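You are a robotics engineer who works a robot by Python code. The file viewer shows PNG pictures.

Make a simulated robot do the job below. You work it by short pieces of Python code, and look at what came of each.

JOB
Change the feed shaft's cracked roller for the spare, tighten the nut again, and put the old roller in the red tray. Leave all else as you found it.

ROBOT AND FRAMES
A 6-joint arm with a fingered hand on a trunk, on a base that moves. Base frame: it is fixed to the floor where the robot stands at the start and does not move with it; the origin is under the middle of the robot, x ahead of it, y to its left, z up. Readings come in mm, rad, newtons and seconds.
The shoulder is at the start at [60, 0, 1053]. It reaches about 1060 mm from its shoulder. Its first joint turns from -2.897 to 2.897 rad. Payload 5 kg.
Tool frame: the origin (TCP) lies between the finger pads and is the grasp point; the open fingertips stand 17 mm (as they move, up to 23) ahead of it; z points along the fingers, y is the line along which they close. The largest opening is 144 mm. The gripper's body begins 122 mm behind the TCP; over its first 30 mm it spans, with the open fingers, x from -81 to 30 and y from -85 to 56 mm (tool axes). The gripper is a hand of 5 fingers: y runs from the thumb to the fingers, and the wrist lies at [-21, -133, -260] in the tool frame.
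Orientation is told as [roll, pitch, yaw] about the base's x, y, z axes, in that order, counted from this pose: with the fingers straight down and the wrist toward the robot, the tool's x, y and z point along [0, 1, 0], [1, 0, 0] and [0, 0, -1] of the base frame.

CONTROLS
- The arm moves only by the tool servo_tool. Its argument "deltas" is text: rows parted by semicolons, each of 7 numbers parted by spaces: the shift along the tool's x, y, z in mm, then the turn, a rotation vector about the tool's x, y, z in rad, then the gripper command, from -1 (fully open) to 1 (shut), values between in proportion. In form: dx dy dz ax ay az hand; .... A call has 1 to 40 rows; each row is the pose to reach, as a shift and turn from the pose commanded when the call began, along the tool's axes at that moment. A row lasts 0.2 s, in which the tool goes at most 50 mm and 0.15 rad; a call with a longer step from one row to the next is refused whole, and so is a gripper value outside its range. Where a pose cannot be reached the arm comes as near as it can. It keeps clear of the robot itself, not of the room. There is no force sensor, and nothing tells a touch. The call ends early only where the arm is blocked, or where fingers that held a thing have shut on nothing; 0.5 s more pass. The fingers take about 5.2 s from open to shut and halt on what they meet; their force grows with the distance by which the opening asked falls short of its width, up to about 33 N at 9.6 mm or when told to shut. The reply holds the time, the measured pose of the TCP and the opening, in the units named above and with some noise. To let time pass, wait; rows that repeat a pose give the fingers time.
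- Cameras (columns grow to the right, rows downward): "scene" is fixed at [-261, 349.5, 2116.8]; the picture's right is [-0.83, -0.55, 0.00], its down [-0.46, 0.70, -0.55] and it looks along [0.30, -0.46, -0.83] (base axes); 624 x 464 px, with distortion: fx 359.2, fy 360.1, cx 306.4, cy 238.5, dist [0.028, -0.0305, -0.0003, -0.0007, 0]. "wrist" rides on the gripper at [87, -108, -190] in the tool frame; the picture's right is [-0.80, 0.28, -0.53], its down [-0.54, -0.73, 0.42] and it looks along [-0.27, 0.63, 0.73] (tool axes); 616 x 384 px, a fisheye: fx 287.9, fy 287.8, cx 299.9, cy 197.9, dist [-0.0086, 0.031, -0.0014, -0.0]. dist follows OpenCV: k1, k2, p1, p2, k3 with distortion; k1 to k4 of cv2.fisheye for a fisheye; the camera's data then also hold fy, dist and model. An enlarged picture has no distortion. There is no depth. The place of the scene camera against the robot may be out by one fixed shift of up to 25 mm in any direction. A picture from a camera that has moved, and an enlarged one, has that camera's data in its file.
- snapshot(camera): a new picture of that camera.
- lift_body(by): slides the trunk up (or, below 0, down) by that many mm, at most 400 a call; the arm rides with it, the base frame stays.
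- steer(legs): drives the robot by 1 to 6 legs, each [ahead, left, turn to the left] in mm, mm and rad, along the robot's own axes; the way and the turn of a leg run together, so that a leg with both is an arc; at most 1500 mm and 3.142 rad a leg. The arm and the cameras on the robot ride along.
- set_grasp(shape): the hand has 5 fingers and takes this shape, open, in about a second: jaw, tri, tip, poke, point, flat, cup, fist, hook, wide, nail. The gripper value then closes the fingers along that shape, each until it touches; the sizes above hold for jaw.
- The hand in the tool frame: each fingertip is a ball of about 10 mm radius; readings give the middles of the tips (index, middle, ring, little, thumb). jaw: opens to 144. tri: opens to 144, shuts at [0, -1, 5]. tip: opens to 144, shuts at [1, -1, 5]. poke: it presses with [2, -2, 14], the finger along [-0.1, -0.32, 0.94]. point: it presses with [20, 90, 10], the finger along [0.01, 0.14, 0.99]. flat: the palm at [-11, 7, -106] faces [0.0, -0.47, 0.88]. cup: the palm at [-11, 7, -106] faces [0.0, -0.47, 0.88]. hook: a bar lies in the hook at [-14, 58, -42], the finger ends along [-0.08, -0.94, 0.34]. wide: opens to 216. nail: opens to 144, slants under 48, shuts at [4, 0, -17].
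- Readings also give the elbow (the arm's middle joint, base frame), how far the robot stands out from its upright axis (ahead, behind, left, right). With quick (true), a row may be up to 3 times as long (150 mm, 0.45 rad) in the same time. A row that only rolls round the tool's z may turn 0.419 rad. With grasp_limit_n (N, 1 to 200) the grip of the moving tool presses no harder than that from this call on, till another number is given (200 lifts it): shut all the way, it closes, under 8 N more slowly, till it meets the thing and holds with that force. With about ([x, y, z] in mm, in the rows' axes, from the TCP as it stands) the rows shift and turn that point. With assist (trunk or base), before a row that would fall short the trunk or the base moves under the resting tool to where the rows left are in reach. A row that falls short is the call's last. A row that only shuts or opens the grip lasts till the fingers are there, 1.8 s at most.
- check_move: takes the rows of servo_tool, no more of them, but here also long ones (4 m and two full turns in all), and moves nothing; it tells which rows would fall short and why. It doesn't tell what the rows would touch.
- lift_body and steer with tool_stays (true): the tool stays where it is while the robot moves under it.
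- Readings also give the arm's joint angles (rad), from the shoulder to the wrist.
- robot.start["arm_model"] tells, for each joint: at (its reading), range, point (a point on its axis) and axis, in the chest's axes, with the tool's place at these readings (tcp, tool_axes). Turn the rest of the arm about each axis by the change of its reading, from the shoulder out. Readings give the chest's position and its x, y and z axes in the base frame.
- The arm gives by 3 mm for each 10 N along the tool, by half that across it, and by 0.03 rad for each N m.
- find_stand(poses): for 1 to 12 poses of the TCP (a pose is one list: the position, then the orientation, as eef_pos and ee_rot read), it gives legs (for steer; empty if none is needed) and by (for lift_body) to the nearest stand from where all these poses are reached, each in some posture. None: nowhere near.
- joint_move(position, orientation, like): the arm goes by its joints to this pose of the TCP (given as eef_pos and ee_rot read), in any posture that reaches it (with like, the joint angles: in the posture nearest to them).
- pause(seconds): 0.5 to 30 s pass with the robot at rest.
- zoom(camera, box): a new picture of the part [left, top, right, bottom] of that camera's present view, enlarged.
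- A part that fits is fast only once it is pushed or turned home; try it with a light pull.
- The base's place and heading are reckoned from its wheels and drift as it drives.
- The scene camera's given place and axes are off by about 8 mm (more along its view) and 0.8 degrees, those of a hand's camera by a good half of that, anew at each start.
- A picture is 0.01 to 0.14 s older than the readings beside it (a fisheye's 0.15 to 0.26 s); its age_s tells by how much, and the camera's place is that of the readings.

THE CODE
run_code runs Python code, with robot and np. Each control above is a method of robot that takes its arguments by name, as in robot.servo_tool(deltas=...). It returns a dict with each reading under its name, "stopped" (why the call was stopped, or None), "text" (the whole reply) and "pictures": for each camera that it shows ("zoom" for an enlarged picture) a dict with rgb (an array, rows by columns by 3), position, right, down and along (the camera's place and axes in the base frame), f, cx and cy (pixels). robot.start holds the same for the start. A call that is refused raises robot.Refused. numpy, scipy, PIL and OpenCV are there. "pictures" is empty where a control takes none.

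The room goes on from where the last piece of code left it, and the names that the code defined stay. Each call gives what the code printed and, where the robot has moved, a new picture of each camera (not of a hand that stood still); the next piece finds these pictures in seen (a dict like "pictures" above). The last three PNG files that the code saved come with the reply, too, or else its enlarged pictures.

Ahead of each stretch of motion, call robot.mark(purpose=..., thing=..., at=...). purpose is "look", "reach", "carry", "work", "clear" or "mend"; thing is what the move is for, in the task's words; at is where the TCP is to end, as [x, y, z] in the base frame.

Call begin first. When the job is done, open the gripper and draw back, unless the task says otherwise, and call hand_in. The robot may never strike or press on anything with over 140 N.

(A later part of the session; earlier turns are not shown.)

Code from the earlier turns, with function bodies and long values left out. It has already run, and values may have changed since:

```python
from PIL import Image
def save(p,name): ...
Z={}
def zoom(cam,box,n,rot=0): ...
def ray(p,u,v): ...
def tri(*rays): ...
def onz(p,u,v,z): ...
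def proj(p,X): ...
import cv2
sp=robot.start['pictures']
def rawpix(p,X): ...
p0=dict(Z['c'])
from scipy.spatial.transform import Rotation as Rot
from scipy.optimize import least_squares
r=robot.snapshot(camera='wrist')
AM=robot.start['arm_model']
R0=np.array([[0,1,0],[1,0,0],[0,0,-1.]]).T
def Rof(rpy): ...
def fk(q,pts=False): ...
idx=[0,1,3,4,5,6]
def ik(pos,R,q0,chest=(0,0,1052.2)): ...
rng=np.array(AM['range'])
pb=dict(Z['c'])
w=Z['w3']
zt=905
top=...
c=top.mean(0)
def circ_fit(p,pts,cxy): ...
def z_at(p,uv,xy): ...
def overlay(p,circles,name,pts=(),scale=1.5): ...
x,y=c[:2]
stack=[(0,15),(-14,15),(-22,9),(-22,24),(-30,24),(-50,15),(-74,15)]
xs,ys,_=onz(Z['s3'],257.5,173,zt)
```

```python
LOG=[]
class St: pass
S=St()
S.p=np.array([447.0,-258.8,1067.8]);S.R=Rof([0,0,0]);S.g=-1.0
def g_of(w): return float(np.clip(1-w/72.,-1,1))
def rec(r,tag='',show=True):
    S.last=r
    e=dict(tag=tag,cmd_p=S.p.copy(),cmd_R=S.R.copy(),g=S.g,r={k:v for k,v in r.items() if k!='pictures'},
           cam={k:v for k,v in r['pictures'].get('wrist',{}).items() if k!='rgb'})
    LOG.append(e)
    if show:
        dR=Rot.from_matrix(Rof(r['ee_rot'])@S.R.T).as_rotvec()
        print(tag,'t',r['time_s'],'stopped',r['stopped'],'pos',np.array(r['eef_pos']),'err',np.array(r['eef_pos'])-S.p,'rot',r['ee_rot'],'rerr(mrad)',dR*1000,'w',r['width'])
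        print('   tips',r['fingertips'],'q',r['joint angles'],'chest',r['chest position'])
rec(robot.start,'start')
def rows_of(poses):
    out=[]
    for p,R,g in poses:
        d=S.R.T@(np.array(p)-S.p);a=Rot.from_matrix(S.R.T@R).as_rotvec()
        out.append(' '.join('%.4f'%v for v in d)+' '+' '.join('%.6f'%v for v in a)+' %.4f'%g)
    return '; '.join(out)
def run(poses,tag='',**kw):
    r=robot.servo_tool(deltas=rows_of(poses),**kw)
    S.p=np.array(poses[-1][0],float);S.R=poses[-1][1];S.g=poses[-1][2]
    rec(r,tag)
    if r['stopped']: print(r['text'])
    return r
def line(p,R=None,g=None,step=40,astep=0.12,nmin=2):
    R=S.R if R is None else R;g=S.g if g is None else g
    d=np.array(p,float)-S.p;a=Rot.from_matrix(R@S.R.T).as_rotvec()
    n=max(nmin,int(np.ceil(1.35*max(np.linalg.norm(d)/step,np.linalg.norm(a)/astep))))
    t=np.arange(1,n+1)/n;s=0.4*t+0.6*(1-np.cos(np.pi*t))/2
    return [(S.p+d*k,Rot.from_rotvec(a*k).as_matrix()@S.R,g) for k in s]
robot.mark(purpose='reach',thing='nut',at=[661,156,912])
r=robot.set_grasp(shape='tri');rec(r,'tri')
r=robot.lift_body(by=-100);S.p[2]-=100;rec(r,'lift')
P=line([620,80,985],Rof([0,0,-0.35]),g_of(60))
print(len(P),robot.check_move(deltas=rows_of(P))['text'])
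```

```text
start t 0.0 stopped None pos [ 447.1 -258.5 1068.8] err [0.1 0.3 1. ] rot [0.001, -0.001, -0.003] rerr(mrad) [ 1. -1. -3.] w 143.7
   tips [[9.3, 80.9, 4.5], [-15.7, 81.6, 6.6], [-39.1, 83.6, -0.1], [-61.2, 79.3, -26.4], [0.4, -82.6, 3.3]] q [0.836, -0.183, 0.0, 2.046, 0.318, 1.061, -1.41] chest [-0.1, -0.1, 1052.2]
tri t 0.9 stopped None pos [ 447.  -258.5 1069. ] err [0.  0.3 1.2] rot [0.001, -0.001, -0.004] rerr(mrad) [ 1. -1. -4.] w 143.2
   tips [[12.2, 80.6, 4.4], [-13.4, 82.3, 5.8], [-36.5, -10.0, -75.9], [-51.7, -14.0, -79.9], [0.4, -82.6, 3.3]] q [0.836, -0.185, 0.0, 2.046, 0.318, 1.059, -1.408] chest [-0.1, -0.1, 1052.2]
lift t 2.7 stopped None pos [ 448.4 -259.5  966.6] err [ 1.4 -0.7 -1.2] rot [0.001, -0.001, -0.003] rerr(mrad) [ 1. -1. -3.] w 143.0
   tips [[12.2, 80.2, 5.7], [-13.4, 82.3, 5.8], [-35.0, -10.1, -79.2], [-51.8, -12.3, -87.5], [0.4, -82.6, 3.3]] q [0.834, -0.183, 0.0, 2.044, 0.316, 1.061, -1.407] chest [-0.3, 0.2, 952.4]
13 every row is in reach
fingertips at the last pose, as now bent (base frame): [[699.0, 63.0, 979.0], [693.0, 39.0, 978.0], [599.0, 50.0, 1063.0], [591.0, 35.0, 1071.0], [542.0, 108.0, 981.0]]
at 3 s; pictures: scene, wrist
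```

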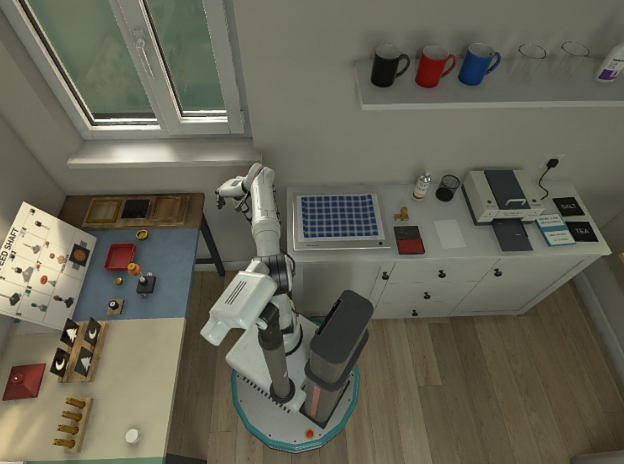

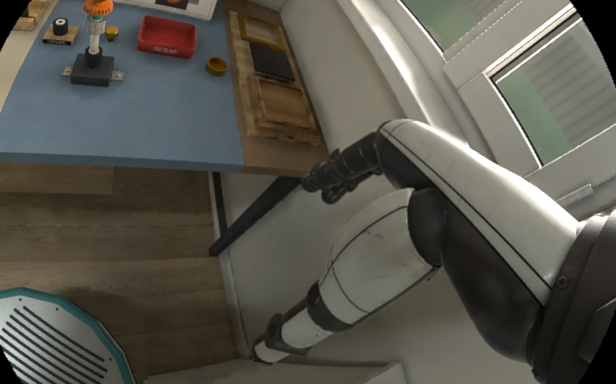

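```python
def curcam(cam):
    if cam=='scene': return sp['scene']
    return robot.snapshot(camera='wrist')['pictures']['wrist']
def rectify(p,X,half,size=700):
    o=np.array(p['position'],float);a=np.array(X,float)-o;D=np.linalg.norm(a);a/=D
    rt=np.cross(a,[0,0,1.]);rt/=np.linalg.norm(rt);dn=np.cross(a,rt)
    f=size/2*D/half;c=(size-1)/2
    Kn=np.array([[f,0,c],[0,f,c],[0,0,1]]);K=np.array([[p['f'],0,p['cx']],[0,p['f'],p['cy']],[0,0,1]])
    Rp=np.stack([p['right'],p['down'],p['along']],1);Rn=np.stack([rt,dn,a],1)
    H=K@np.linalg.inv(Rp)@Rn@np.linalg.inv(Kn)
    im=cv2.warpPerspective(np.asarray(p['rgb']).astype('uint8'),H,(size,size),flags=cv2.INTER_CUBIC|cv2.WARP_INVERSE_MAP)
    return dict(rgb=im,position=o,right=rt,down=dn,along=a,f=f,cx=c,cy=c,Rcam=Rp)
def look(cam,X,half,name,size=700,sv=True):
    c=curcam(cam);X=np.array(X,float)
    a=X-c['position'];a/=np.linalg.norm(a);rt=np.cross(a,[0,0,1.]);rt/=np.linalg.norm(rt);dn=np.cross(a,rt)
    t=np.linspace(0,2*np.pi,24)
    uv=rawpix(c,X+1.1*half*(np.outer(np.cos(t),rt)+np.outer(np.sin(t),dn)))
    H,W=c['rgb'].shape[:2]
    box=[int(max(0,uv[:,0].min())),int(max(0,uv[:,1].min())),int(min(W,np.ceil(uv[:,0].max()))),int(min(H,np.ceil(uv[:,1].max())))]
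    p=robot.zoom(camera=cam,box=box)['pictures']['zoom']
    v=rectify(p,X,half,size);v.update(cam=cam,log=len(LOG)-1,raw=p,name=name)
    Z[name]=v
    if sv: save(v,name+'.png')
    return v
def camrel():
    c=curcam('wrist');r=S.last;R=Rof(r['ee_rot'])
    Rc=np.stack([c['right'],c['down'],c['along']],1)
    return R.T@(c['position']-np.array(r['eef_pos'])),R.T@Rc,S.R.T@(c['position']-S.p),S.R.T@Rc
np.set_printoptions(precision=4)
print(camrel())
look('wrist',[661,156,750],70,'v2_base',sv=False);look('wrist',[692,293,760],50,'v2_spare',sv=False);look('wrist',[865,120,740],80,'v2_tray',sv=False)
look('scene',[672,155,750],70,'s_base',sv=False);look('scene',[704,292,755],50,'s_spare',sv=False);look('scene',[875,120,740],80,'s_tray',sv=False);look('scene',[672,155,865],50,'s_top',sv=False)
r=run(P,'in1')
print(camrel())
look('wrist',[661,156,865],55,'v3_top');look('wrist',[661,156,750],70,'v3_base');look('wrist',[692,293,760],50,'v3_spare');
```

```text
(array([  86.7606, -109.6705, -189.7231]), array([[-0.7939, -0.5464, -0.2666],
       [ 0.2876, -0.7239,  0.6271],
       [-0.5357,  0.4212,  0.7319]]), array([  86.2, -108.2, -188.5]), array([[-0.7953, -0.5438, -0.2678],
       [ 0.2847, -0.7251,  0.627 ],
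       [-0.5352,  0.4225,  0.7315]]))
in1 t 5.7 stopped None pos [618.9  79.  983.4] err [-1.1 -1.  -1.6] rot [-0.003, 0.002, -0.351] rerr(mrad) [-2.1309  2.9085 -0.997 ] w 59.4
   tips [[11.9, 39.5, 5.8], [-12.9, 40.1, 5.6], [-36.1, -10.2, -78.6], [-52.4, -11.0, -88.6], [0.6, -41.6, 4.1]] q [-0.243, -0.021, 0.0, 1.838, -0.733, 0.965, 0.574] chest [0.1, 1.2, 952.8]
(array([  88.3954, -108.4565, -189.2495]), array([[-0.7961, -0.5428, -0.2676],
       [ 0.284 , -0.7256,  0.6267],
       [-0.5344,  0.423 ,  0.7318]]), array([  87.7543, -108.6797, -187.6   ]), array([[-0.7948, -0.5433, -0.2704],
       [ 0.2843, -0.727 ,  0.625 ],
       [-0.5362,  0.4199,  0.7322]]))
at 6 s; pictures: scene, wrist, v3_top.png, v3_base.png, v3_spare.png
```

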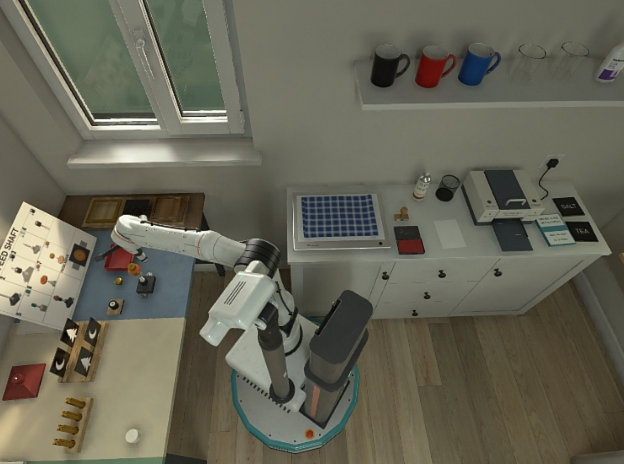

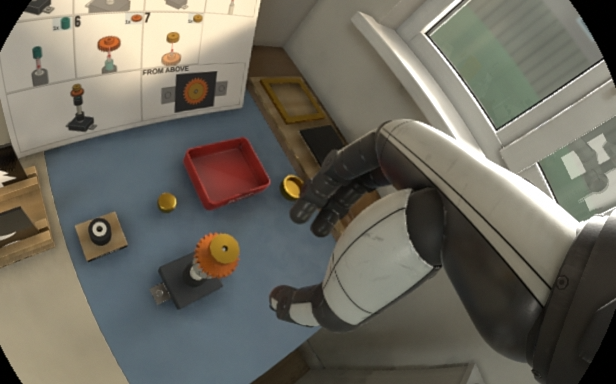

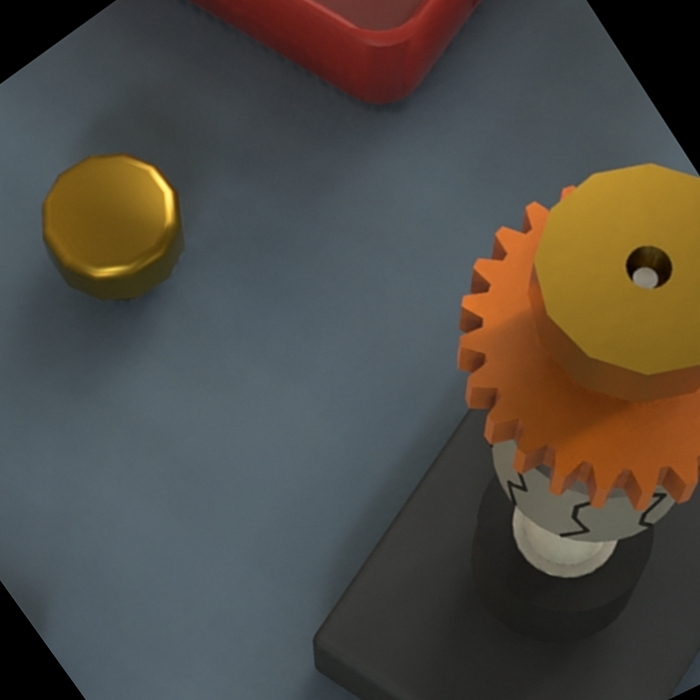

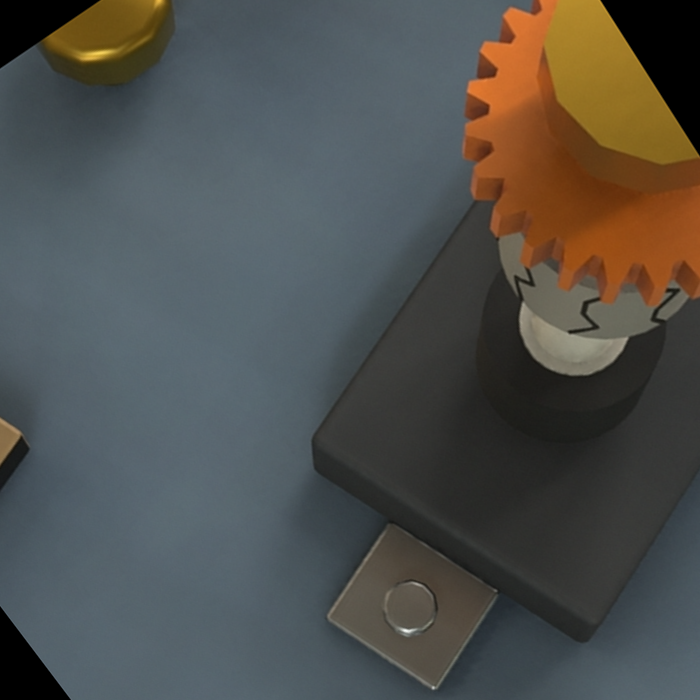

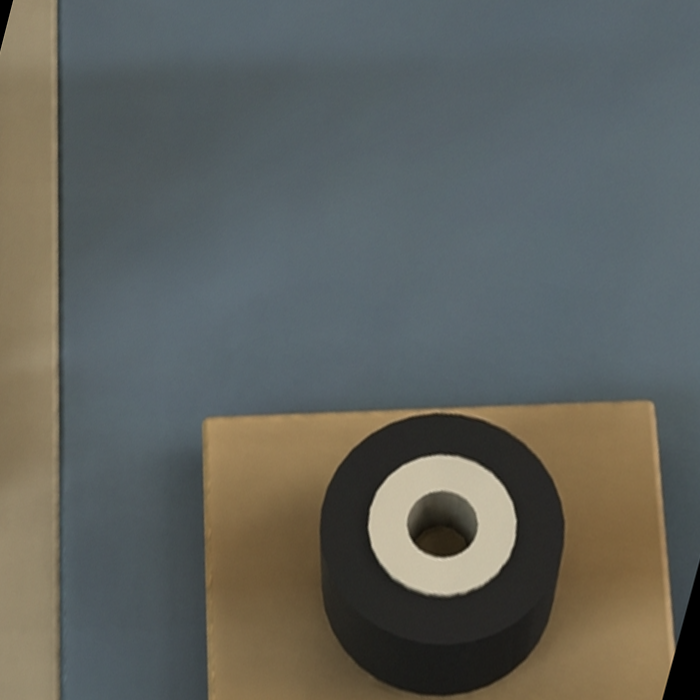

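```python
np.set_printoptions(precision=2)
print(tri(ray(Z['w3'],286.5,167.5),ray(Z['v3_top'],649,267.5)))
print(tri(ray(Z['w1'],203,482),ray(Z['v3_base'],409,607)))
print(tri(ray(Z['w1'],56,185),ray(Z['v3_spare'],442.5,524)))
N=tri(ray(Z['w3'],286.5,167.5),ray(Z['v3_top'],649,267.5))[0]
SPR=tri(ray(Z['w1'],56,185),ray(Z['v3_spare'],442.5,524))[0]
look('wrist',N-[0,0,20],35,'v3_top');look('wrist',N-[0,0,155],75,'v3_base',sv=False);look('wrist',SPR-[0,0,15],50,'v3_spare',sv=False);
look('wrist',S.p,60,'v3_hand');look('scene',S.p+[30,20,-20],80,'s3_hand');
```

```text
(array([632.44, 127.44, 935.19]), [np.float64(0.4156282808539409), np.float64(0.4156282808540957)])
(array([605.39, 165.84, 776.81]), [np.float64(0.8152070174238825), np.float64(0.8152070174239988)])
(array([663.29, 260.04, 805.34]), [np.float64(0.5765944796850703), np.float64(0.5765944796852258)])
at 6 s; pictures: v3_top.png, v3_hand.png, s3_hand.png
```

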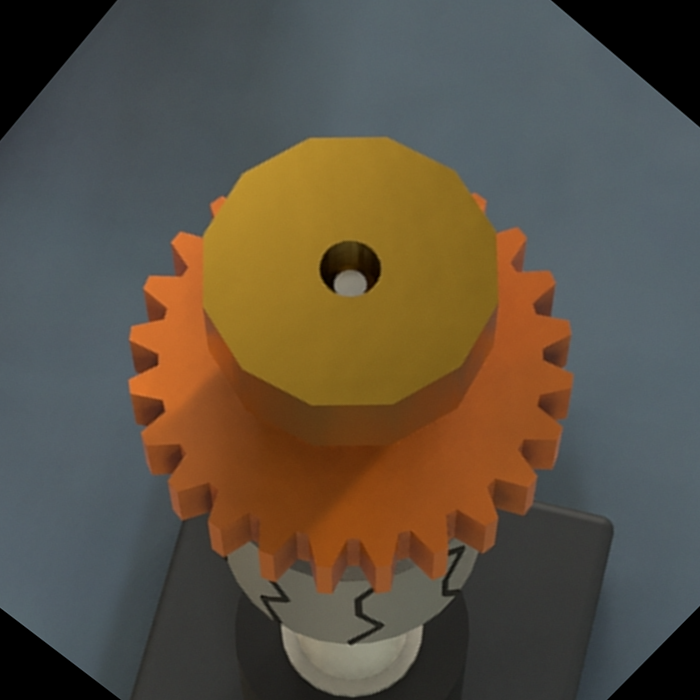

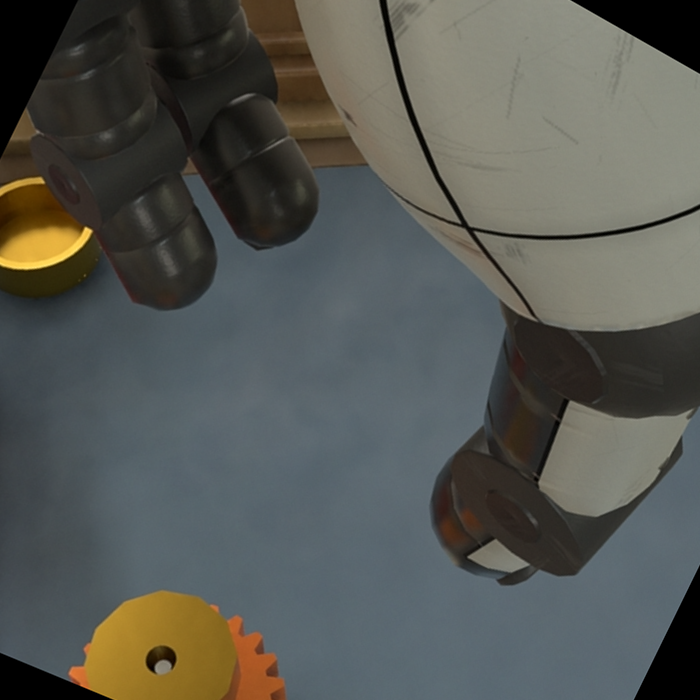

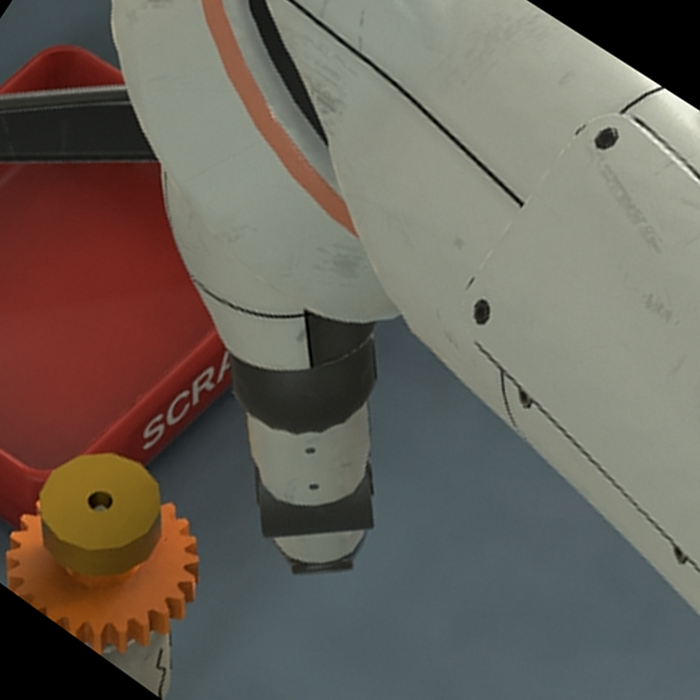

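```python
Y0=np.radians(-70.5)
robot.mark(purpose='reach',thing='nut',at=[632,127,938])
P=line([632,127,972],Rof([0,0,Y0]),g_of(50))
print(robot.check_move(deltas=rows_of(P))['text'])
r=run(P,'in2')
print(camrel())
look('wrist',N-[0,0,20],40,'v4_top');look('wrist',N-[0,0,155],75,'v4_base');look('wrist',SPR-[0,0,15],50,'v4_spare',sv=False);
look('wrist',S.p,55,'v4_hand');look('scene',[672,155,915],60,'s4_hand',sv=False);
```

```text
every row is in reach
fingertips at the last pose, as now bent (base frame): [[657.0, 93.0, 965.0], [633.0, 85.0, 966.0], [595.0, 124.0, 1050.0], [579.0, 120.0, 1059.0], [618.0, 165.0, 967.0]]
in2 t 8.8 stopped None pos [630.9 126.7 971.4] err [-1.1 -0.3 -0.6] rot [0.0, 0.003, -1.229] rerr(mrad) [2.83 1.   1.46] w 49.7
   tips [[12.3, 35.2, 4.9], [-13.4, 35.4, 5.1], [-35.8, -10.1, -78.5], [-52.2, -11.1, -87.0], [-0.6, -35.9, 4.4]] q [-0.449, 0.33, 0.0, 1.438, -1.196, 1.78, 1.222] chest [0.4, 1.5, 952.8]
(array([  88.62, -109.14, -188.67]), array([[-0.8 , -0.54, -0.27],
       [ 0.28, -0.73,  0.63],
       [-0.53,  0.42,  0.73]]), array([  87.32, -108.79, -188.4 ]), array([[-0.8 , -0.54, -0.27],
       [ 0.28, -0.73,  0.63],
       [-0.53,  0.42,  0.73]]))
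at 9 s; pictures: scene, wrist, v4_top.png, v4_base.png, v4_hand.png
```

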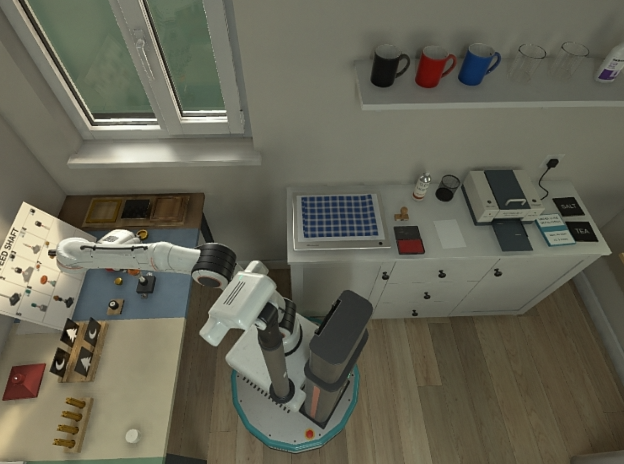

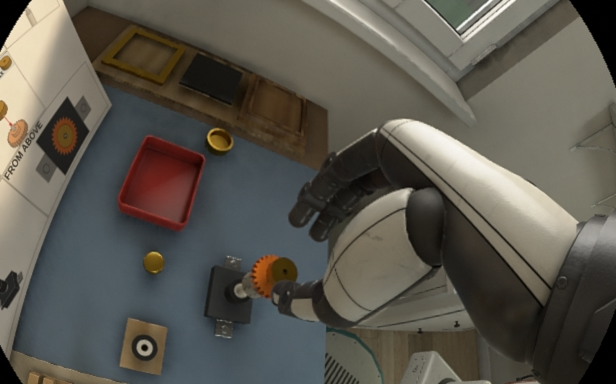

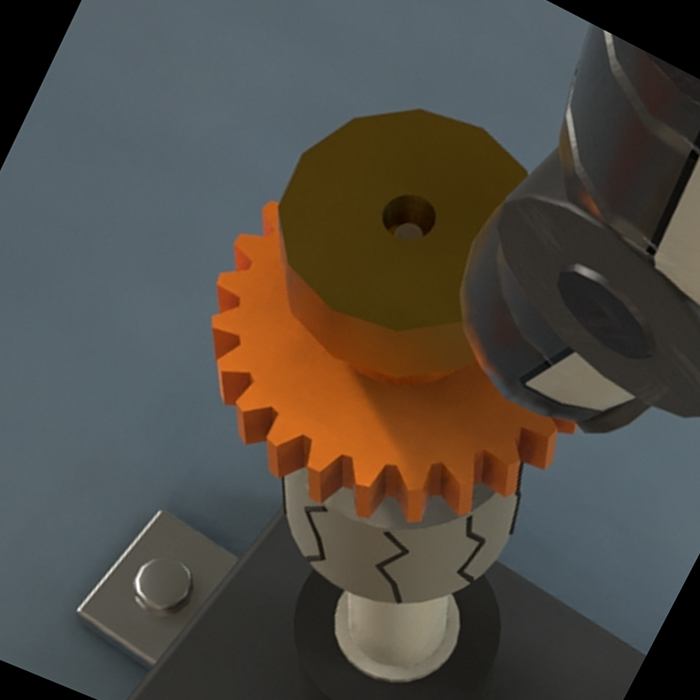

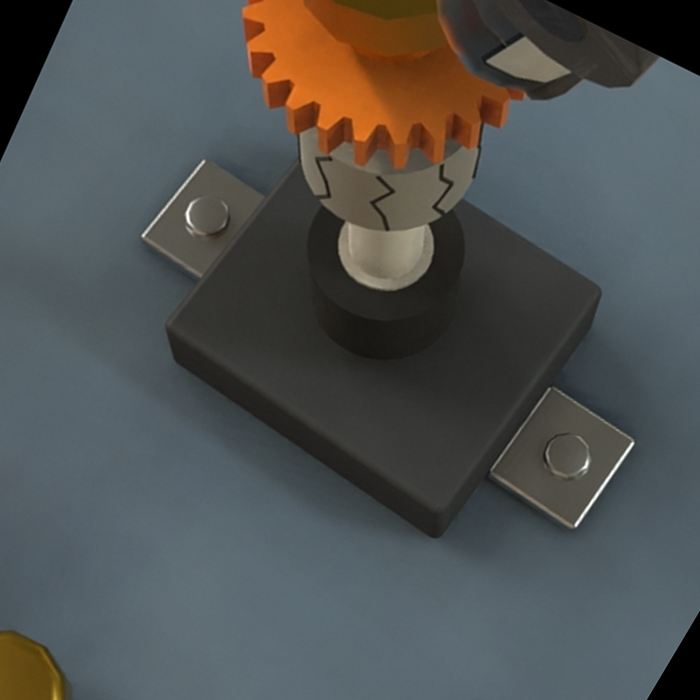

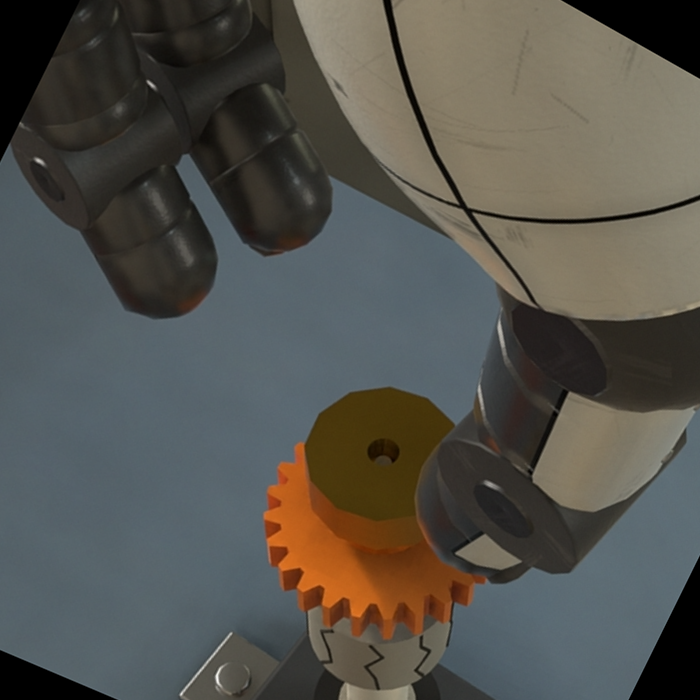

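```python
def side(names,out):
    Image.fromarray(np.hstack([Z[n]['rgb'] for n in names])).save(out+'.png')
side(['v2_base','v3_base'],'m1');side(['v2_spare','v3_spare'],'m2');side(['v4_spare','s4_hand'],'m3')
```

```text
at 9 s; pictures: m1.png, m2.png, m3.png
```

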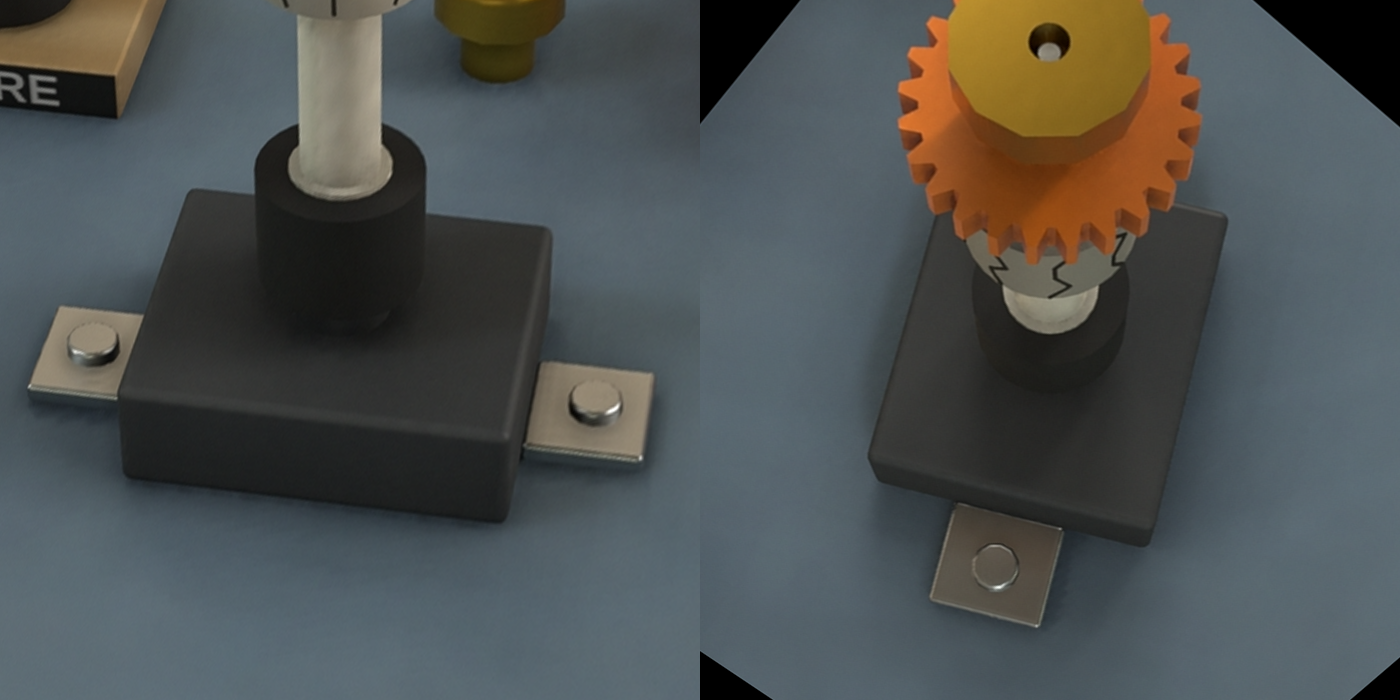

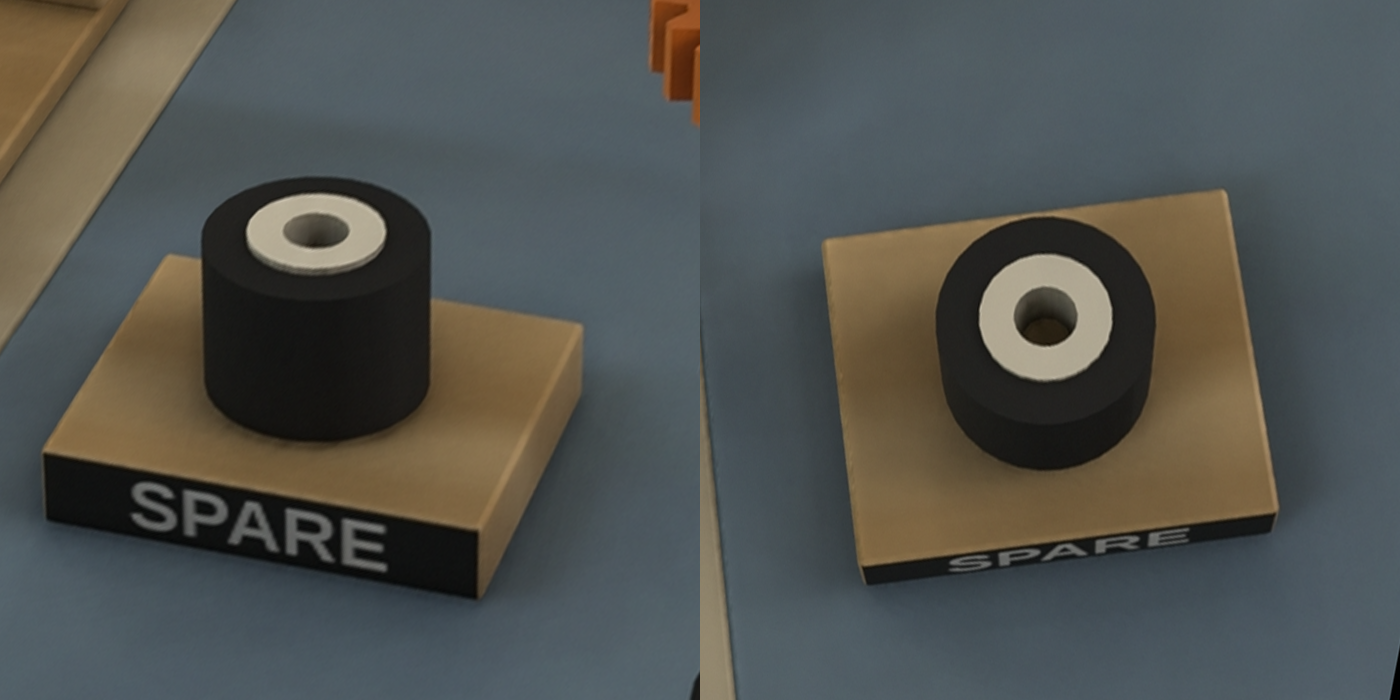

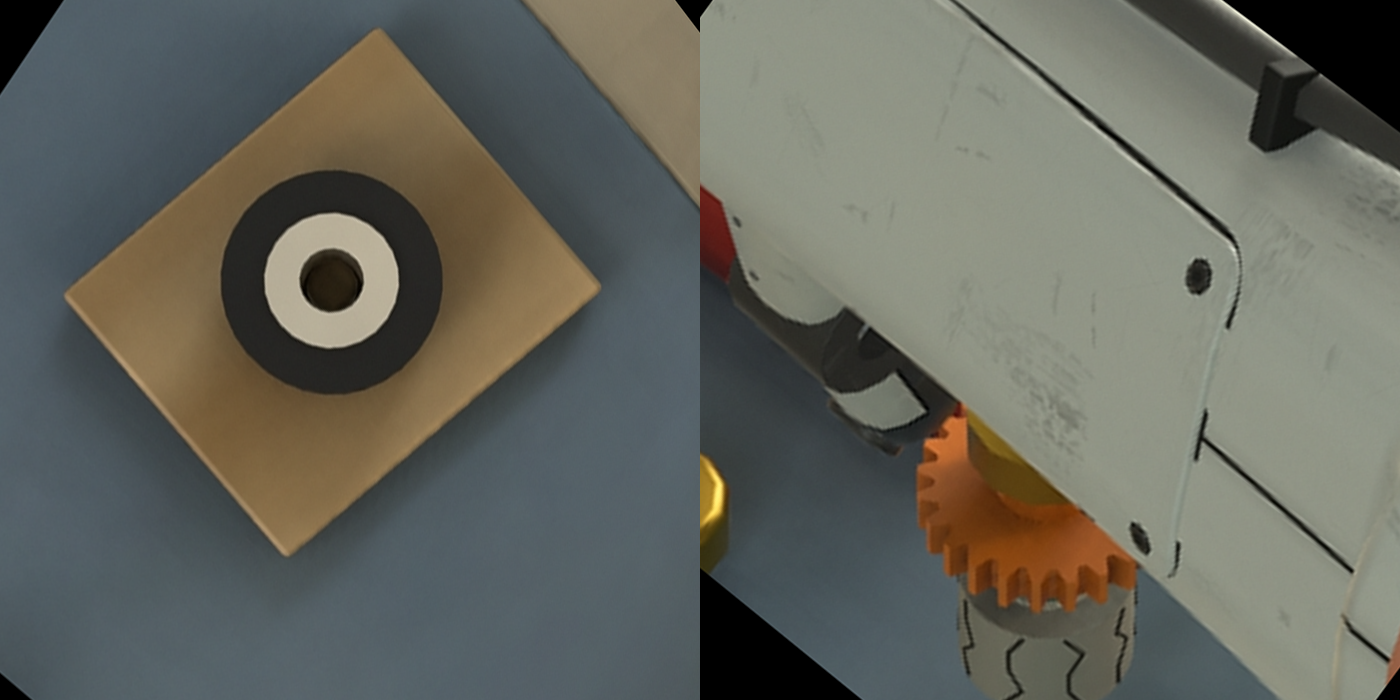

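```python
for n in ['w1','w2','w3']: Z[n].update(cam='wrist',log=0,Rcam=np.stack([Z[n]['right'],Z[n]['down'],Z[n]['along']],1))
for n in ['c','s2','s3']: Z[n].update(cam='scene',log=0,Rcam=np.stack([Z[n]['right'],Z[n]['down'],Z[n]['along']],1))
def orth(M):
    u,_,vt=np.linalg.svd(M);return u@vt
OBS=[]
def ob(lm,name,u,v,sig=0.3):
    p=Z[name];o,d=ray(p,u,v);dc=np.linalg.solve(p['Rcam'],d);dc/=np.linalg.norm(dc)
    OBS.append((lm,p['cam'],p['log'],dc,sig,name))
    if p['cam']=='wrist': LOG[p['log']]['C']=(np.array(p['position']),orth(p['Rcam']))
data={'nut':[('w3',286.5,167.5),('v3_top',350.5,268.5),('v4_top',409,217.5),('s3',257.5,173)],
'scrL':[('w1',203,481),('v2_base',93,341),('v3_base',295,566),('v4_base',568,455),('c',323.5,396.5)],
'scrR':[('w1',519,539),('v2_base',596,399),('v4_base',207,215),('c',369.5,189.5)],
'spare':[('w1',56,185),('v2_spare',316.5,230.5),('v3_spare',345.5,316.5),('v4_spare',331.5,280),('s2',290,322)],
'bNL':[('v2_spare',43,451),('v3_spare',161,566),('v4_spare',378,28),('s2',354,402),('w2',127,340)],
'bNR':[('v2_spare',479,530),('v3_spare',577,511),('v4_spare',64,296),('s2',384,283),('w2',313,373)],
'bFR':[('v2_spare',583,324),('v3_spare',526,190),('v4_spare',287,557)],
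'bFL':[('v2_spare',168,254),('v3_spare',122,240),('v4_spare',602,287)],
'pLF':[('v2_base',60,306),('v3_base',230,599),('v4_base',575,527),('w1',174,458)],
'pLN':[('v2_base',28,388),('v3_base',339,626),('v4_base',635,441)],
'pRF':[('v2_base',655,373),('v4_base',141,236)],'pRN':[('v2_base',643,459),('v4_base',204,159)]}
for k,l in data.items():
    for o in l: ob(k,*o,sig=0.15 if k in('nut','spare') else 0.35)
ks=[0,2,3,4]
Xn_t=np.array([87.,-108.4,-189.6])
Xn_R=orth(np.mean([Rof(LOG[k]['r']['ee_rot']).T@LOG[k]['C'][1] for k in ks],0))
rv=lambda v:Rot.from_rotvec(v).as_matrix()
lg=lambda R:Rot.from_matrix(R).as_rotvec()
Sc_t=np.array(sp['scene']['position']);Sc_R=orth(Z['c']['Rcam'])
CAL={}
def ba(show=True,tipobs=()):
    lms=sorted({o[0] for o in OBS});ks=sorted({o[2] for o in OBS if o[1]=='wrist'})
    L0=[]
    for l in lms:
        if l in CAL.get('L',{}): L0.append(CAL['L'][l]);continue
        L0.append(tri(*[(LOG[o[2]]['C'][0],LOG[o[2]]['C'][1]@o[3]) if o[1]=='wrist' else (Sc_t,Sc_R@o[3]) for o in OBS if o[0]==l])[0])
    x0=np.r_[np.zeros(18),np.zeros(6*len(ks)),np.ravel(L0)]
    def un(x):
        Xt=Xn_t+x[:3];XR=rv(x[3:6]/1000)@Xn_R;St=Sc_t+x[6:9];SR=rv(x[9:12]/1000)@Sc_R
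        T={k:(np.array(LOG[k]['r']['eef_pos'])+x[18+6*i:21+6*i],rv(x[21+6*i:24+6*i]/1000)@Rof(LOG[k]['r']['ee_rot'])) for i,k in enumerate(ks)}
        L=dict(zip(lms,x[18+6*len(ks):].reshape(-1,3)));return Xt,XR,St,SR,T,L
    def f(x,rep=False):
        Xt,XR,St,SR,T,L=un(x)
        res=[x[:3]/4,x[3:6]/7,x[6:9]/18,x[9:12]/12,x[12:15]/2,x[15:18]/3]
        for i,k in enumerate(ks):
            p,R=T[k];C=LOG[k]['C']
            res+=[x[18+6*i:21+6*i]/.7,x[21+6*i:24+6*i]/1.5,(p+R@Xn_t-C[0])/.8,lg(R@Xn_R@C[1].T)*1000/1.5,(p-LOG[k]['cmd_p']-x[12:15])/1.0,(lg(R@LOG[k]['cmd_R'].T)*1000-x[15:18])/4]
        for l,cam,k,dc,sig,nm in OBS:
            o,Rc=(T[k][0]+T[k][1]@Xt,T[k][1]@XR) if cam=='wrist' else (St,SR)
            e=np.cross(Rc@dc,L[l]-o);res.append(e/sig)
            if rep and np.linalg.norm(e)>1.5*sig: print('  res',l,nm,np.linalg.norm(e).round(2))
        for Pt,dc,sig in tipobs: res.append(np.cross(XR@dc,Pt-Xt)/sig)
        return np.concatenate(res)
    s=least_squares(f,x0);Xt,XR,St,SR,T,L=un(s.x);f(s.x,show)
    CAL.update(Xt=Xt,XR=XR,St=St,SR=SR,T=T,L=L,off=s.x[12:15])
    if show:
        sd=np.sqrt(np.diag(np.linalg.inv(s.jac.T@s.jac)))
        print('cost',s.cost,'dX',s.x[:6],'sd',sd[:6],'\nscene',s.x[6:12],'cmd off',s.x[12:18])
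        for i,k in enumerate(ks): print(k,T[k][0],s.x[18+6*i:24+6*i])
        for i,l in enumerate(lms): print(l,L[l],sd[18+6*len(ks)+3*i:][:3])
ba()
def dcam(name,u,v):
    p=Z[name];d=np.linalg.solve(p['Rcam'],ray(p,u,v)[1]);return d/np.linalg.norm(d)
def toolview(name):
    # the view with its camera expressed in the tool frame (calibrated)
    p=Z[name];M=CAL['XR']@np.linalg.inv(p['Rcam']);q=dict(p)
    q.update(position=CAL['Xt'],right=M@p['right'],down=M@p['down'],along=M@p['along']);return q
tp=np.array(S.last['fingertips'])
overlay(toolview('v4_hand'),[],'o1',pts=tp[[0,1,4]],scale=1)
print(proj(toolview('v4_hand'),tp[[0,1,4]]))
```

```text
res spare w1 0.53
  res spare s2 0.38
  res bNL s2 0.61
  res bNR v2_spare 1.72
  res bNR v3_spare 0.68
  res bNR s2 1.84
  res bNR w2 3.9
  res pLF w1 0.64
cost 130.76172249765727 dX [ 1.67 -4.91  0.01  3.    8.64 -1.49] sd [1.17 1.33 3.91 2.87 1.61 2.28] 
scene [  9.38 -30.09  -0.82   1.86  12.5   -2.53] cmd off [-0.25 -0.41 -0.97  0.1   0.24 -0.88]
0 [ 446.41 -259.49 1067.03] [-0.69 -0.99 -1.77 -0.79  0.56  0.75]
2 [ 447.77 -259.4   966.89] [-0.63  0.1   0.29  0.04 -0.15  1.29]
3 [619.16  79.46 983.65] [ 0.26  0.46  0.25  0.12  0.22 -0.1 ]
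4 [631.59 127.1  970.92] [ 0.69  0.4  -0.48 -1.48 -1.18 -1.5 ]
bFL [659.24 303.61 788.66] [1.19 1.38 4.26]
bFR [693.68 255.1  788.43] [1.09 1.21 4.27]
bNL [618.91 274.74 788.42] [1.16 1.3  4.2 ]
bNR [653.51 226.67 790.27] [1.06 1.16 4.21]
nut [626.77 133.29 939.09] [0.93 0.9  4.02]
pLF [603.4  186.54 780.19] [1.05 1.13 4.17]
pLN [584.63 173.28 780.29] [1.07 1.13 4.17]
pRF [669.11  94.58 780.39] [0.9  0.94 4.22]
pRN [650.51  81.14 779.88] [0.91 0.94 4.21]
scrL [599.63 172.27 782.95] [1.04 1.1  4.16]
scrR [654.03  95.62 782.79] [0.91 0.94 4.2 ]
spare [656.26 264.95 812.87] [1.1  1.22 4.19]
[[160.34 247.61]
 [280.28 177.64]
 [497.16 485.86]]
at 9 s; pictures: o1.png
```

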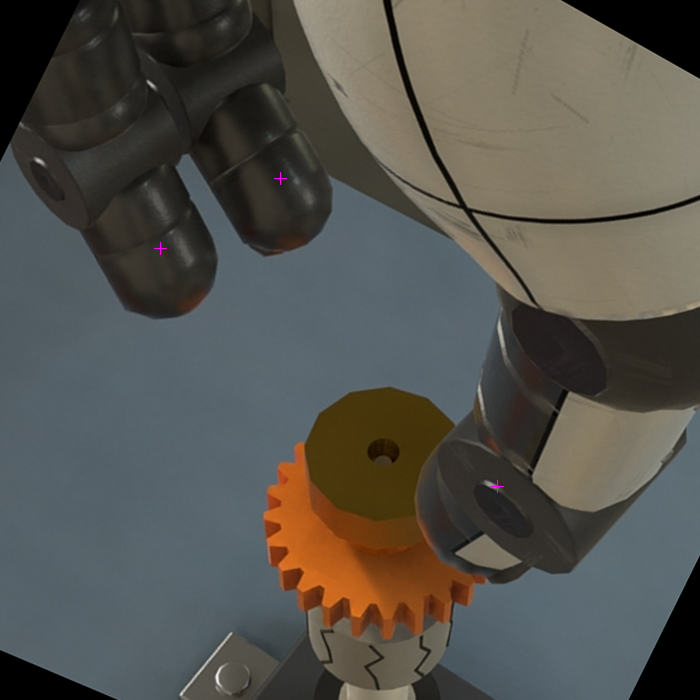

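```python
OBS[:]=[o for o in OBS if not (o[0]=='bNR' and o[5]=='w2')]
TIPOBS=[(np.array([12.2,35.2,6.5]),dcam('v4_hand',164,265),1.0),(np.array([-13.2,35.4,6.7]),dcam('v4_hand',281,202),1.0),(np.array([0,-36.2,5.5]),dcam('v4_hand',491,507),2.0)]
ba(tipobs=TIPOBS)
def toolpose(k):
    if k in CAL['T']: return CAL['T'][k]
    e=LOG[k];ps=[np.array(e['r']['eef_pos'])];Rs=[Rof(e['r']['ee_rot'])]
    if 'C' in e:
        R=e['C'][1]@Xn_R.T;Rs.append(R);ps.append(e['C'][0]-R@Xn_t)
    return np.mean(ps,0),orth(np.mean(Rs,0))
def wview(name):
    p=Z[name]
    if p['cam']=='scene': o,Rc=CAL['St'],CAL['SR']
    else:
        LOG[p['log']]['C']=(np.array(p['position']),orth(p['Rcam']))
        t,R=toolpose(p['log']);o,Rc=t+R@CAL['Xt'],R@CAL['XR']
    M=Rc@np.linalg.inv(p['Rcam']);q=dict(p)
    q.update(position=o,right=M@p['right'],down=M@p['down'],along=M@p['along']);return q
N=CAL['L']['nut'].copy();w=wview('w3');zt=N[2]
top=np.array([onz(w,u,v,zt) for u,v in [(161,125),(184,103),(234,99),(297,110),(357,137),(398,172),(409,208),(389,231),(339,238),(272,226),(207,196),(168,159)]])
c=top.mean(0)
print('nut bottom',np.mean([z_at(w,uv,top[i][:2]) for uv,i in [((414,262),6),((395,286),7),((345,293),8),((280,283),9)]])-zt)
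for nm,pts in [('hub base',[(233,272),(260,308),(330,332),(380,318)]),('roller top',[(212,396),(240,440),(300,473),(380,490),(440,475),(452,450)]),('roller bot',[(240,515),(300,570),(390,593),(450,578)]),('gear top',[(117,246),(130,284),(180,330),(222,356),(318,386),(402,395),(465,382),(487,330),(425,250),(143,203)]),('gear bot',[(137,322),(188,372),(230,398),(322,430),(412,435),(472,422)])]:
    print(nm,circ_fit(w,pts,c[:2])[0]-[zt,0])
w=wview('v3_top')
top=np.array([onz(w,u,v,zt) for u,v in [(311,137),(388,137),(456,172),(497,233),(499,305),(460,368),(391,405),(311,405),(242,369),(202,306),(203,234),(243,173)]])
c=top.mean(0);print(c,np.linalg.norm(top-c,axis=1).mean(),(np.degrees(np.arctan2(top[:,1]-c[1],top[:,0]-c[0]))%30).mean())
print('hole',np.linalg.norm(onz(w,320,268,zt)-onz(w,381,268,zt)),'tip',np.linalg.norm(onz(w,334,283,zt-3)-onz(w,367,283,zt-3)),z_at(w,(350.5,284),c[:2])-zt)
w=wview('v4_spare');zs=CAL['L']['spare'][2]
print('spare hole,hub,outer',[np.linalg.norm(onz(w,a,280,zs)-onz(w,b,280,zs)) for a,b in [(300,363),(264,399),(221,443)]])
w=wview('v2_spare');print('table',z_at(w,(46,519),CAL['L']['bNL'][:2]),z_at(w,(478,599),CAL['L']['bNR'][:2]))
stack=[(0,14.5),(-10,14.5),(-20,9),(-20,22),(-28,22),(-47,15),(-70,15)]
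for i,n in enumerate(['v4_top','s_top']): overlay(wview(n),[(N[0],N[1],zt+dz,r) for dz,r in stack],'o%d'%i,scale=1.2)
```

```text
res spare s2 0.23
  res bNL s2 0.73
cost 33.580818573983734 dX [ 1.75 -5.01 -3.62  2.93  7.77 -1.92] sd [0.97 1.15 1.57 2.84 1.61 2.06] 
scene [ 13.4  -30.25   6.21   1.65  16.17  -2.06] cmd off [-0.25 -0.41 -0.97  0.11  0.22 -0.88]
0 [ 446.47 -259.45 1067.11] [-0.63 -0.95 -1.69 -0.6  -0.15  0.73]
2 [ 447.72 -259.5   966.85] [-0.68 -0.    0.25 -0.12  0.14  1.24]
3 [619.12  79.51 983.64] [0.22 0.51 0.24 0.08 0.75 0.1 ]
4 [631.63 127.12 970.88] [ 0.73  0.42 -0.52 -1.42 -1.37 -1.64]
bFL [659.06 303.68 791.49] [0.92 1.29 1.59]
bFR [693.56 255.1  791.32] [0.86 1.13 1.58]
bNL [618.71 274.7  791.57] [0.87 1.22 1.47]
bNR [653.12 226.56 790.95] [0.81 1.09 1.49]
nut [626.7  133.29 942.72] [0.66 0.85 1.34]
pLF [603.23 186.4  783.52] [0.79 1.06 1.41]
pLN [584.38 173.09 783.4 ] [0.8  1.06 1.42]
pRF [668.95  94.39 783.55] [0.71 0.89 1.49]
pRN [650.34  80.92 783.07] [0.71 0.89 1.48]
scrL [599.44 172.14 786.22] [0.78 1.03 1.4 ]
scrR [653.9   95.5  786.09] [0.7  0.89 1.45]
spare [656.1  264.94 816.02] [0.83 1.13 1.45]
nut bottom -9.62594751296831
hub base [-21.13   8.97]
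roller top [-45.74  15.14]
roller bot [-67.72  15.05]
gear top [-21.17  22.12]
gear bot [-92.11  60.81]
[626.52 133.35 942.72] 14.021215003974916 4.838832316279084
hole 5.604856725661432 tip 3.0639260695229846 -3.370864957944832
spare hole,hub,outer [np.float64(8.47633213404489), np.float64(18.163569215865415), np.float64(29.86905193071816)]
table 780.7177566677265 780.3471816659369
at 9 s; pictures: o0.png, o1.png
```

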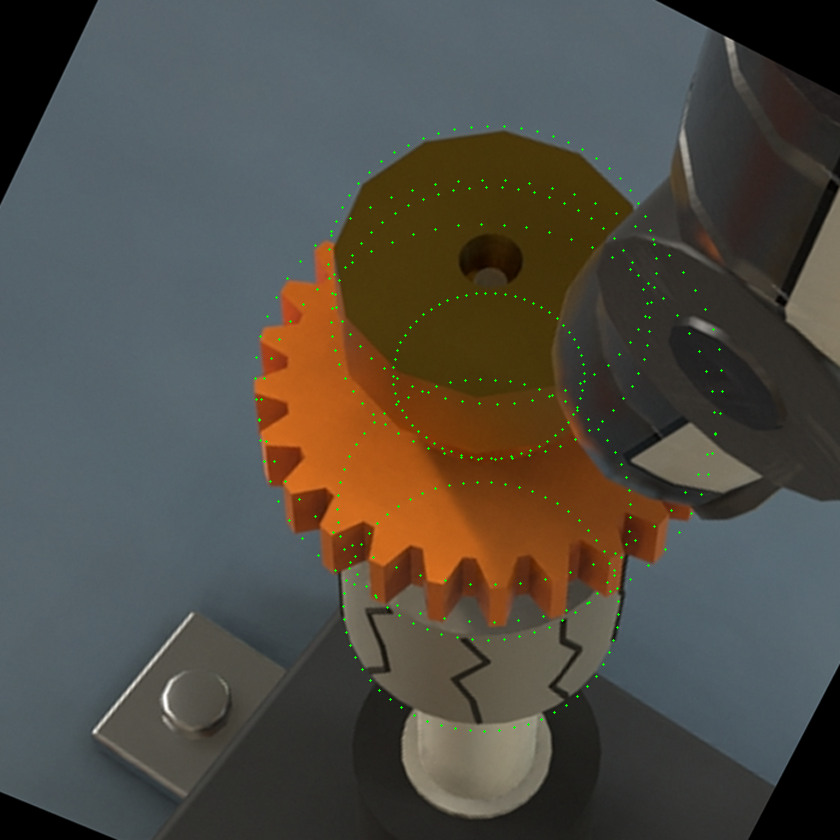

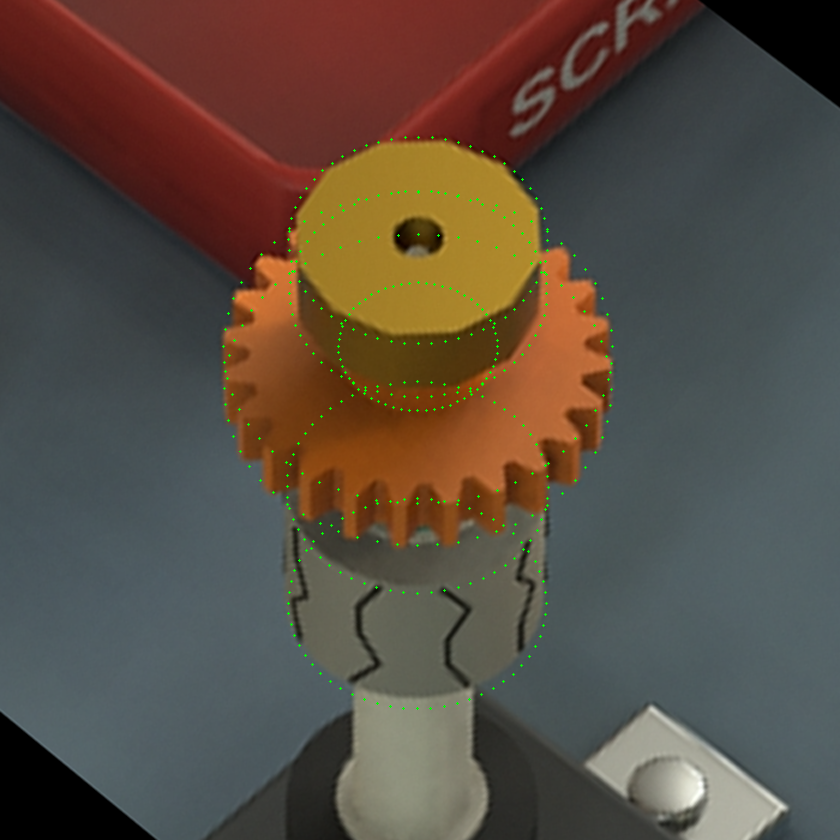

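```python
from scipy.ndimage import map_coordinates, gaussian_filter
def ring(r,z,n=72,a0=0,a1=2*np.pi):
    a=np.linspace(a0,a1,n,endpoint=False)
    return np.stack([r*np.cos(a),r*np.sin(a),z+0*a],1),np.stack([-np.sin(a),np.cos(a),0*a],1)
def poly(r,z,k,m=6):
    a=np.arange(k+1)*2*np.pi/k;V=np.stack([r*np.cos(a),r*np.sin(a),z+0*a],1);P=[];T=[]
    for i in range(k):
        for s in np.linspace(.12,.88,m): P.append(V[i]*(1-s)+V[i+1]*s);T.append((V[i+1]-V[i])/np.linalg.norm(V[i+1]-V[i]))
    return np.array(P),np.array(T)
def cat(*ms): return np.vstack([m[0] for m in ms]),np.vstack([m[1] for m in ms])
def place(M,x):
    R=rv([x[4],x[5],0])@rv([0,0,x[3]]);return M[0]@R.T+x[:3],M[1]@R.T
def fit(views,M,x0,free=(0,1),rngs=(2.0,1.0,.5,.4),name=None,thr=2.0):
    # pose x = [x,y,z,angle,tilt_x,tilt_y]; edges searched along the model's normals
    x=np.array(x0,float);free=list(free)
    ims=[gaussian_filter(np.sqrt(v['rgb'].astype(float)*255),(1,1,0)) for v in views]
    for rg in rngs:
        tg=[];P,T=place(M,x)
        for v,im in zip(views,ims):
            uv=proj(v,P);t=proj(v,P+.01*T)-uv;t/=np.linalg.norm(t,axis=1)[:,None];n=np.stack([t[:,1],-t[:,0]],1)
            k=v['f']/np.linalg.norm(x[:3]-v['position']);s=np.arange(-rg*k-1,rg*k+1.01,.25)
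            Q=uv[:,None]+n[:,None]*s[None,:,None]
            I=np.stack([map_coordinates(im[...,c],[Q[...,1],Q[...,0]],order=1,mode='nearest') for c in range(3)],2)
            G=np.linalg.norm(gaussian_filter(np.gradient(I,.25,axis=1),(0,2,0)),axis=2)
            j=G.argmax(1);ok=(G.max(1)>thr)&(j>1)&(j<len(s)-2)
            tg.append((uv+n*s[j][:,None],n,ok,k))
        def f(y):
            xx=x.copy();xx[free]=y;P,_=place(M,xx)
            return np.concatenate([(((proj(v,P)-q)*n).sum(1)/k)[ok] for v,(q,n,ok,k) in zip(views,tg)])
        sol=least_squares(f,x[free],loss='cauchy',f_scale=max(.08,rg/6));x[free]=sol.x
    if name:
        out=[];P,_=place(M,x)
        for v in views:
            im=v['rgb'].copy()
            for u,w in proj(v,P): cv2.circle(im,(int(round(u)),int(round(w))),1,(0,255,0),-1)
            out.append(im)
        Image.fromarray(np.hstack(out)).save(name+'.png')
    print('fit',x[:3],'ang %.1f'%np.degrees(x[3]),'tilt(deg)',np.degrees(x[4:]),'inl %d/%d'%((np.abs(sol.fun)<.2).sum(),len(M[0])*len(views)),'med %.3f'%np.median(np.abs(sol.fun)))
    return x
NUT=cat(poly(14,0,12),ring(2.8,0,24))
xn=fit([wview(n) for n in ['v3_top','v4_top','s_top']],NUT,[*N,np.radians(4.8),0,0],free=(0,1,2,3))
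for n in ['v3_top','v4_top']: fit([wview(n)],NUT,xn,free=(0,1,2,3))
AX=xn[:2].copy();ZN=xn[2]
OFF=np.array([-.3,-.3,-1.0])
G=np.array([-.4,1.3,0])
def tcp_for(xy,z,R,G): 
    p=np.array([xy[0],xy[1],z])-R@G;return p-OFF
R=Rof([0,0,Y0]);p=tcp_for(AX,ZN+1.5,R,G);print(p)
robot.mark(purpose='reach',thing='nut',at=p.tolist())
P=[(S.p+(p-S.p)*np.array([a,a,b]),R,g_of(38)) for a,b in [(.5,.1),(.9,.35),(1,.65),(1,.9),(1,1)]]
r=run(P,'at nut')
look('wrist',N-[0,0,5],42,'v5',sv=False)
x=fit([wview('v5')],NUT,xn,free=(0,1,3),name='o1');fit([wview('v5')],NUT,xn,free=(0,1,2,3))
t,Rt=toolpose(len(LOG)-1);print('nut in tool',Rt.T@(x[:3]-t))
```

```text
fit [626.82 133.28 942.91] ang 5.8 tilt(deg) [0. 0.] inl 207/288 med 0.080
fit [626.6  133.36 942.73] ang 5.2 tilt(deg) [0. 0.] inl 91/96 med 0.014
fit [626.64 132.74 941.96] ang 5.7 tilt(deg) [0. 0.] inl 78/96 med 0.008
[627.06 134.94 945.41]
at nut t 10.1 stopped None pos [627.1 134.6 945.3] err [ 0.04 -0.34 -0.11] rot [-0.001, 0.003, -1.229] rerr(mrad) [2.49 1.95 1.46] w 38.8
   tips [[11.8, 28.8, 6.0], [-12.7, 29.3, 5.9], [-35.0, -10.4, -78.8], [-51.5, -11.2, -88.4], [0.5, -30.6, 3.8]] q [-0.466, 0.337, 0.0, 1.496, -1.175, 1.726, 1.299] chest [0.4, 1.6, 952.8]
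fit [627.78 134.04 942.91] ang 1.8 tilt(deg) [0. 0.] inl 67/96 med 0.096
fit [627.13 132.01 940.04] ang 5.7 tilt(deg) [0. 0.] inl 94/96 med 0.028
nut in tool [1.12 0.64 0.98]
at 10 s; pictures: scene, wrist, o1.png
```

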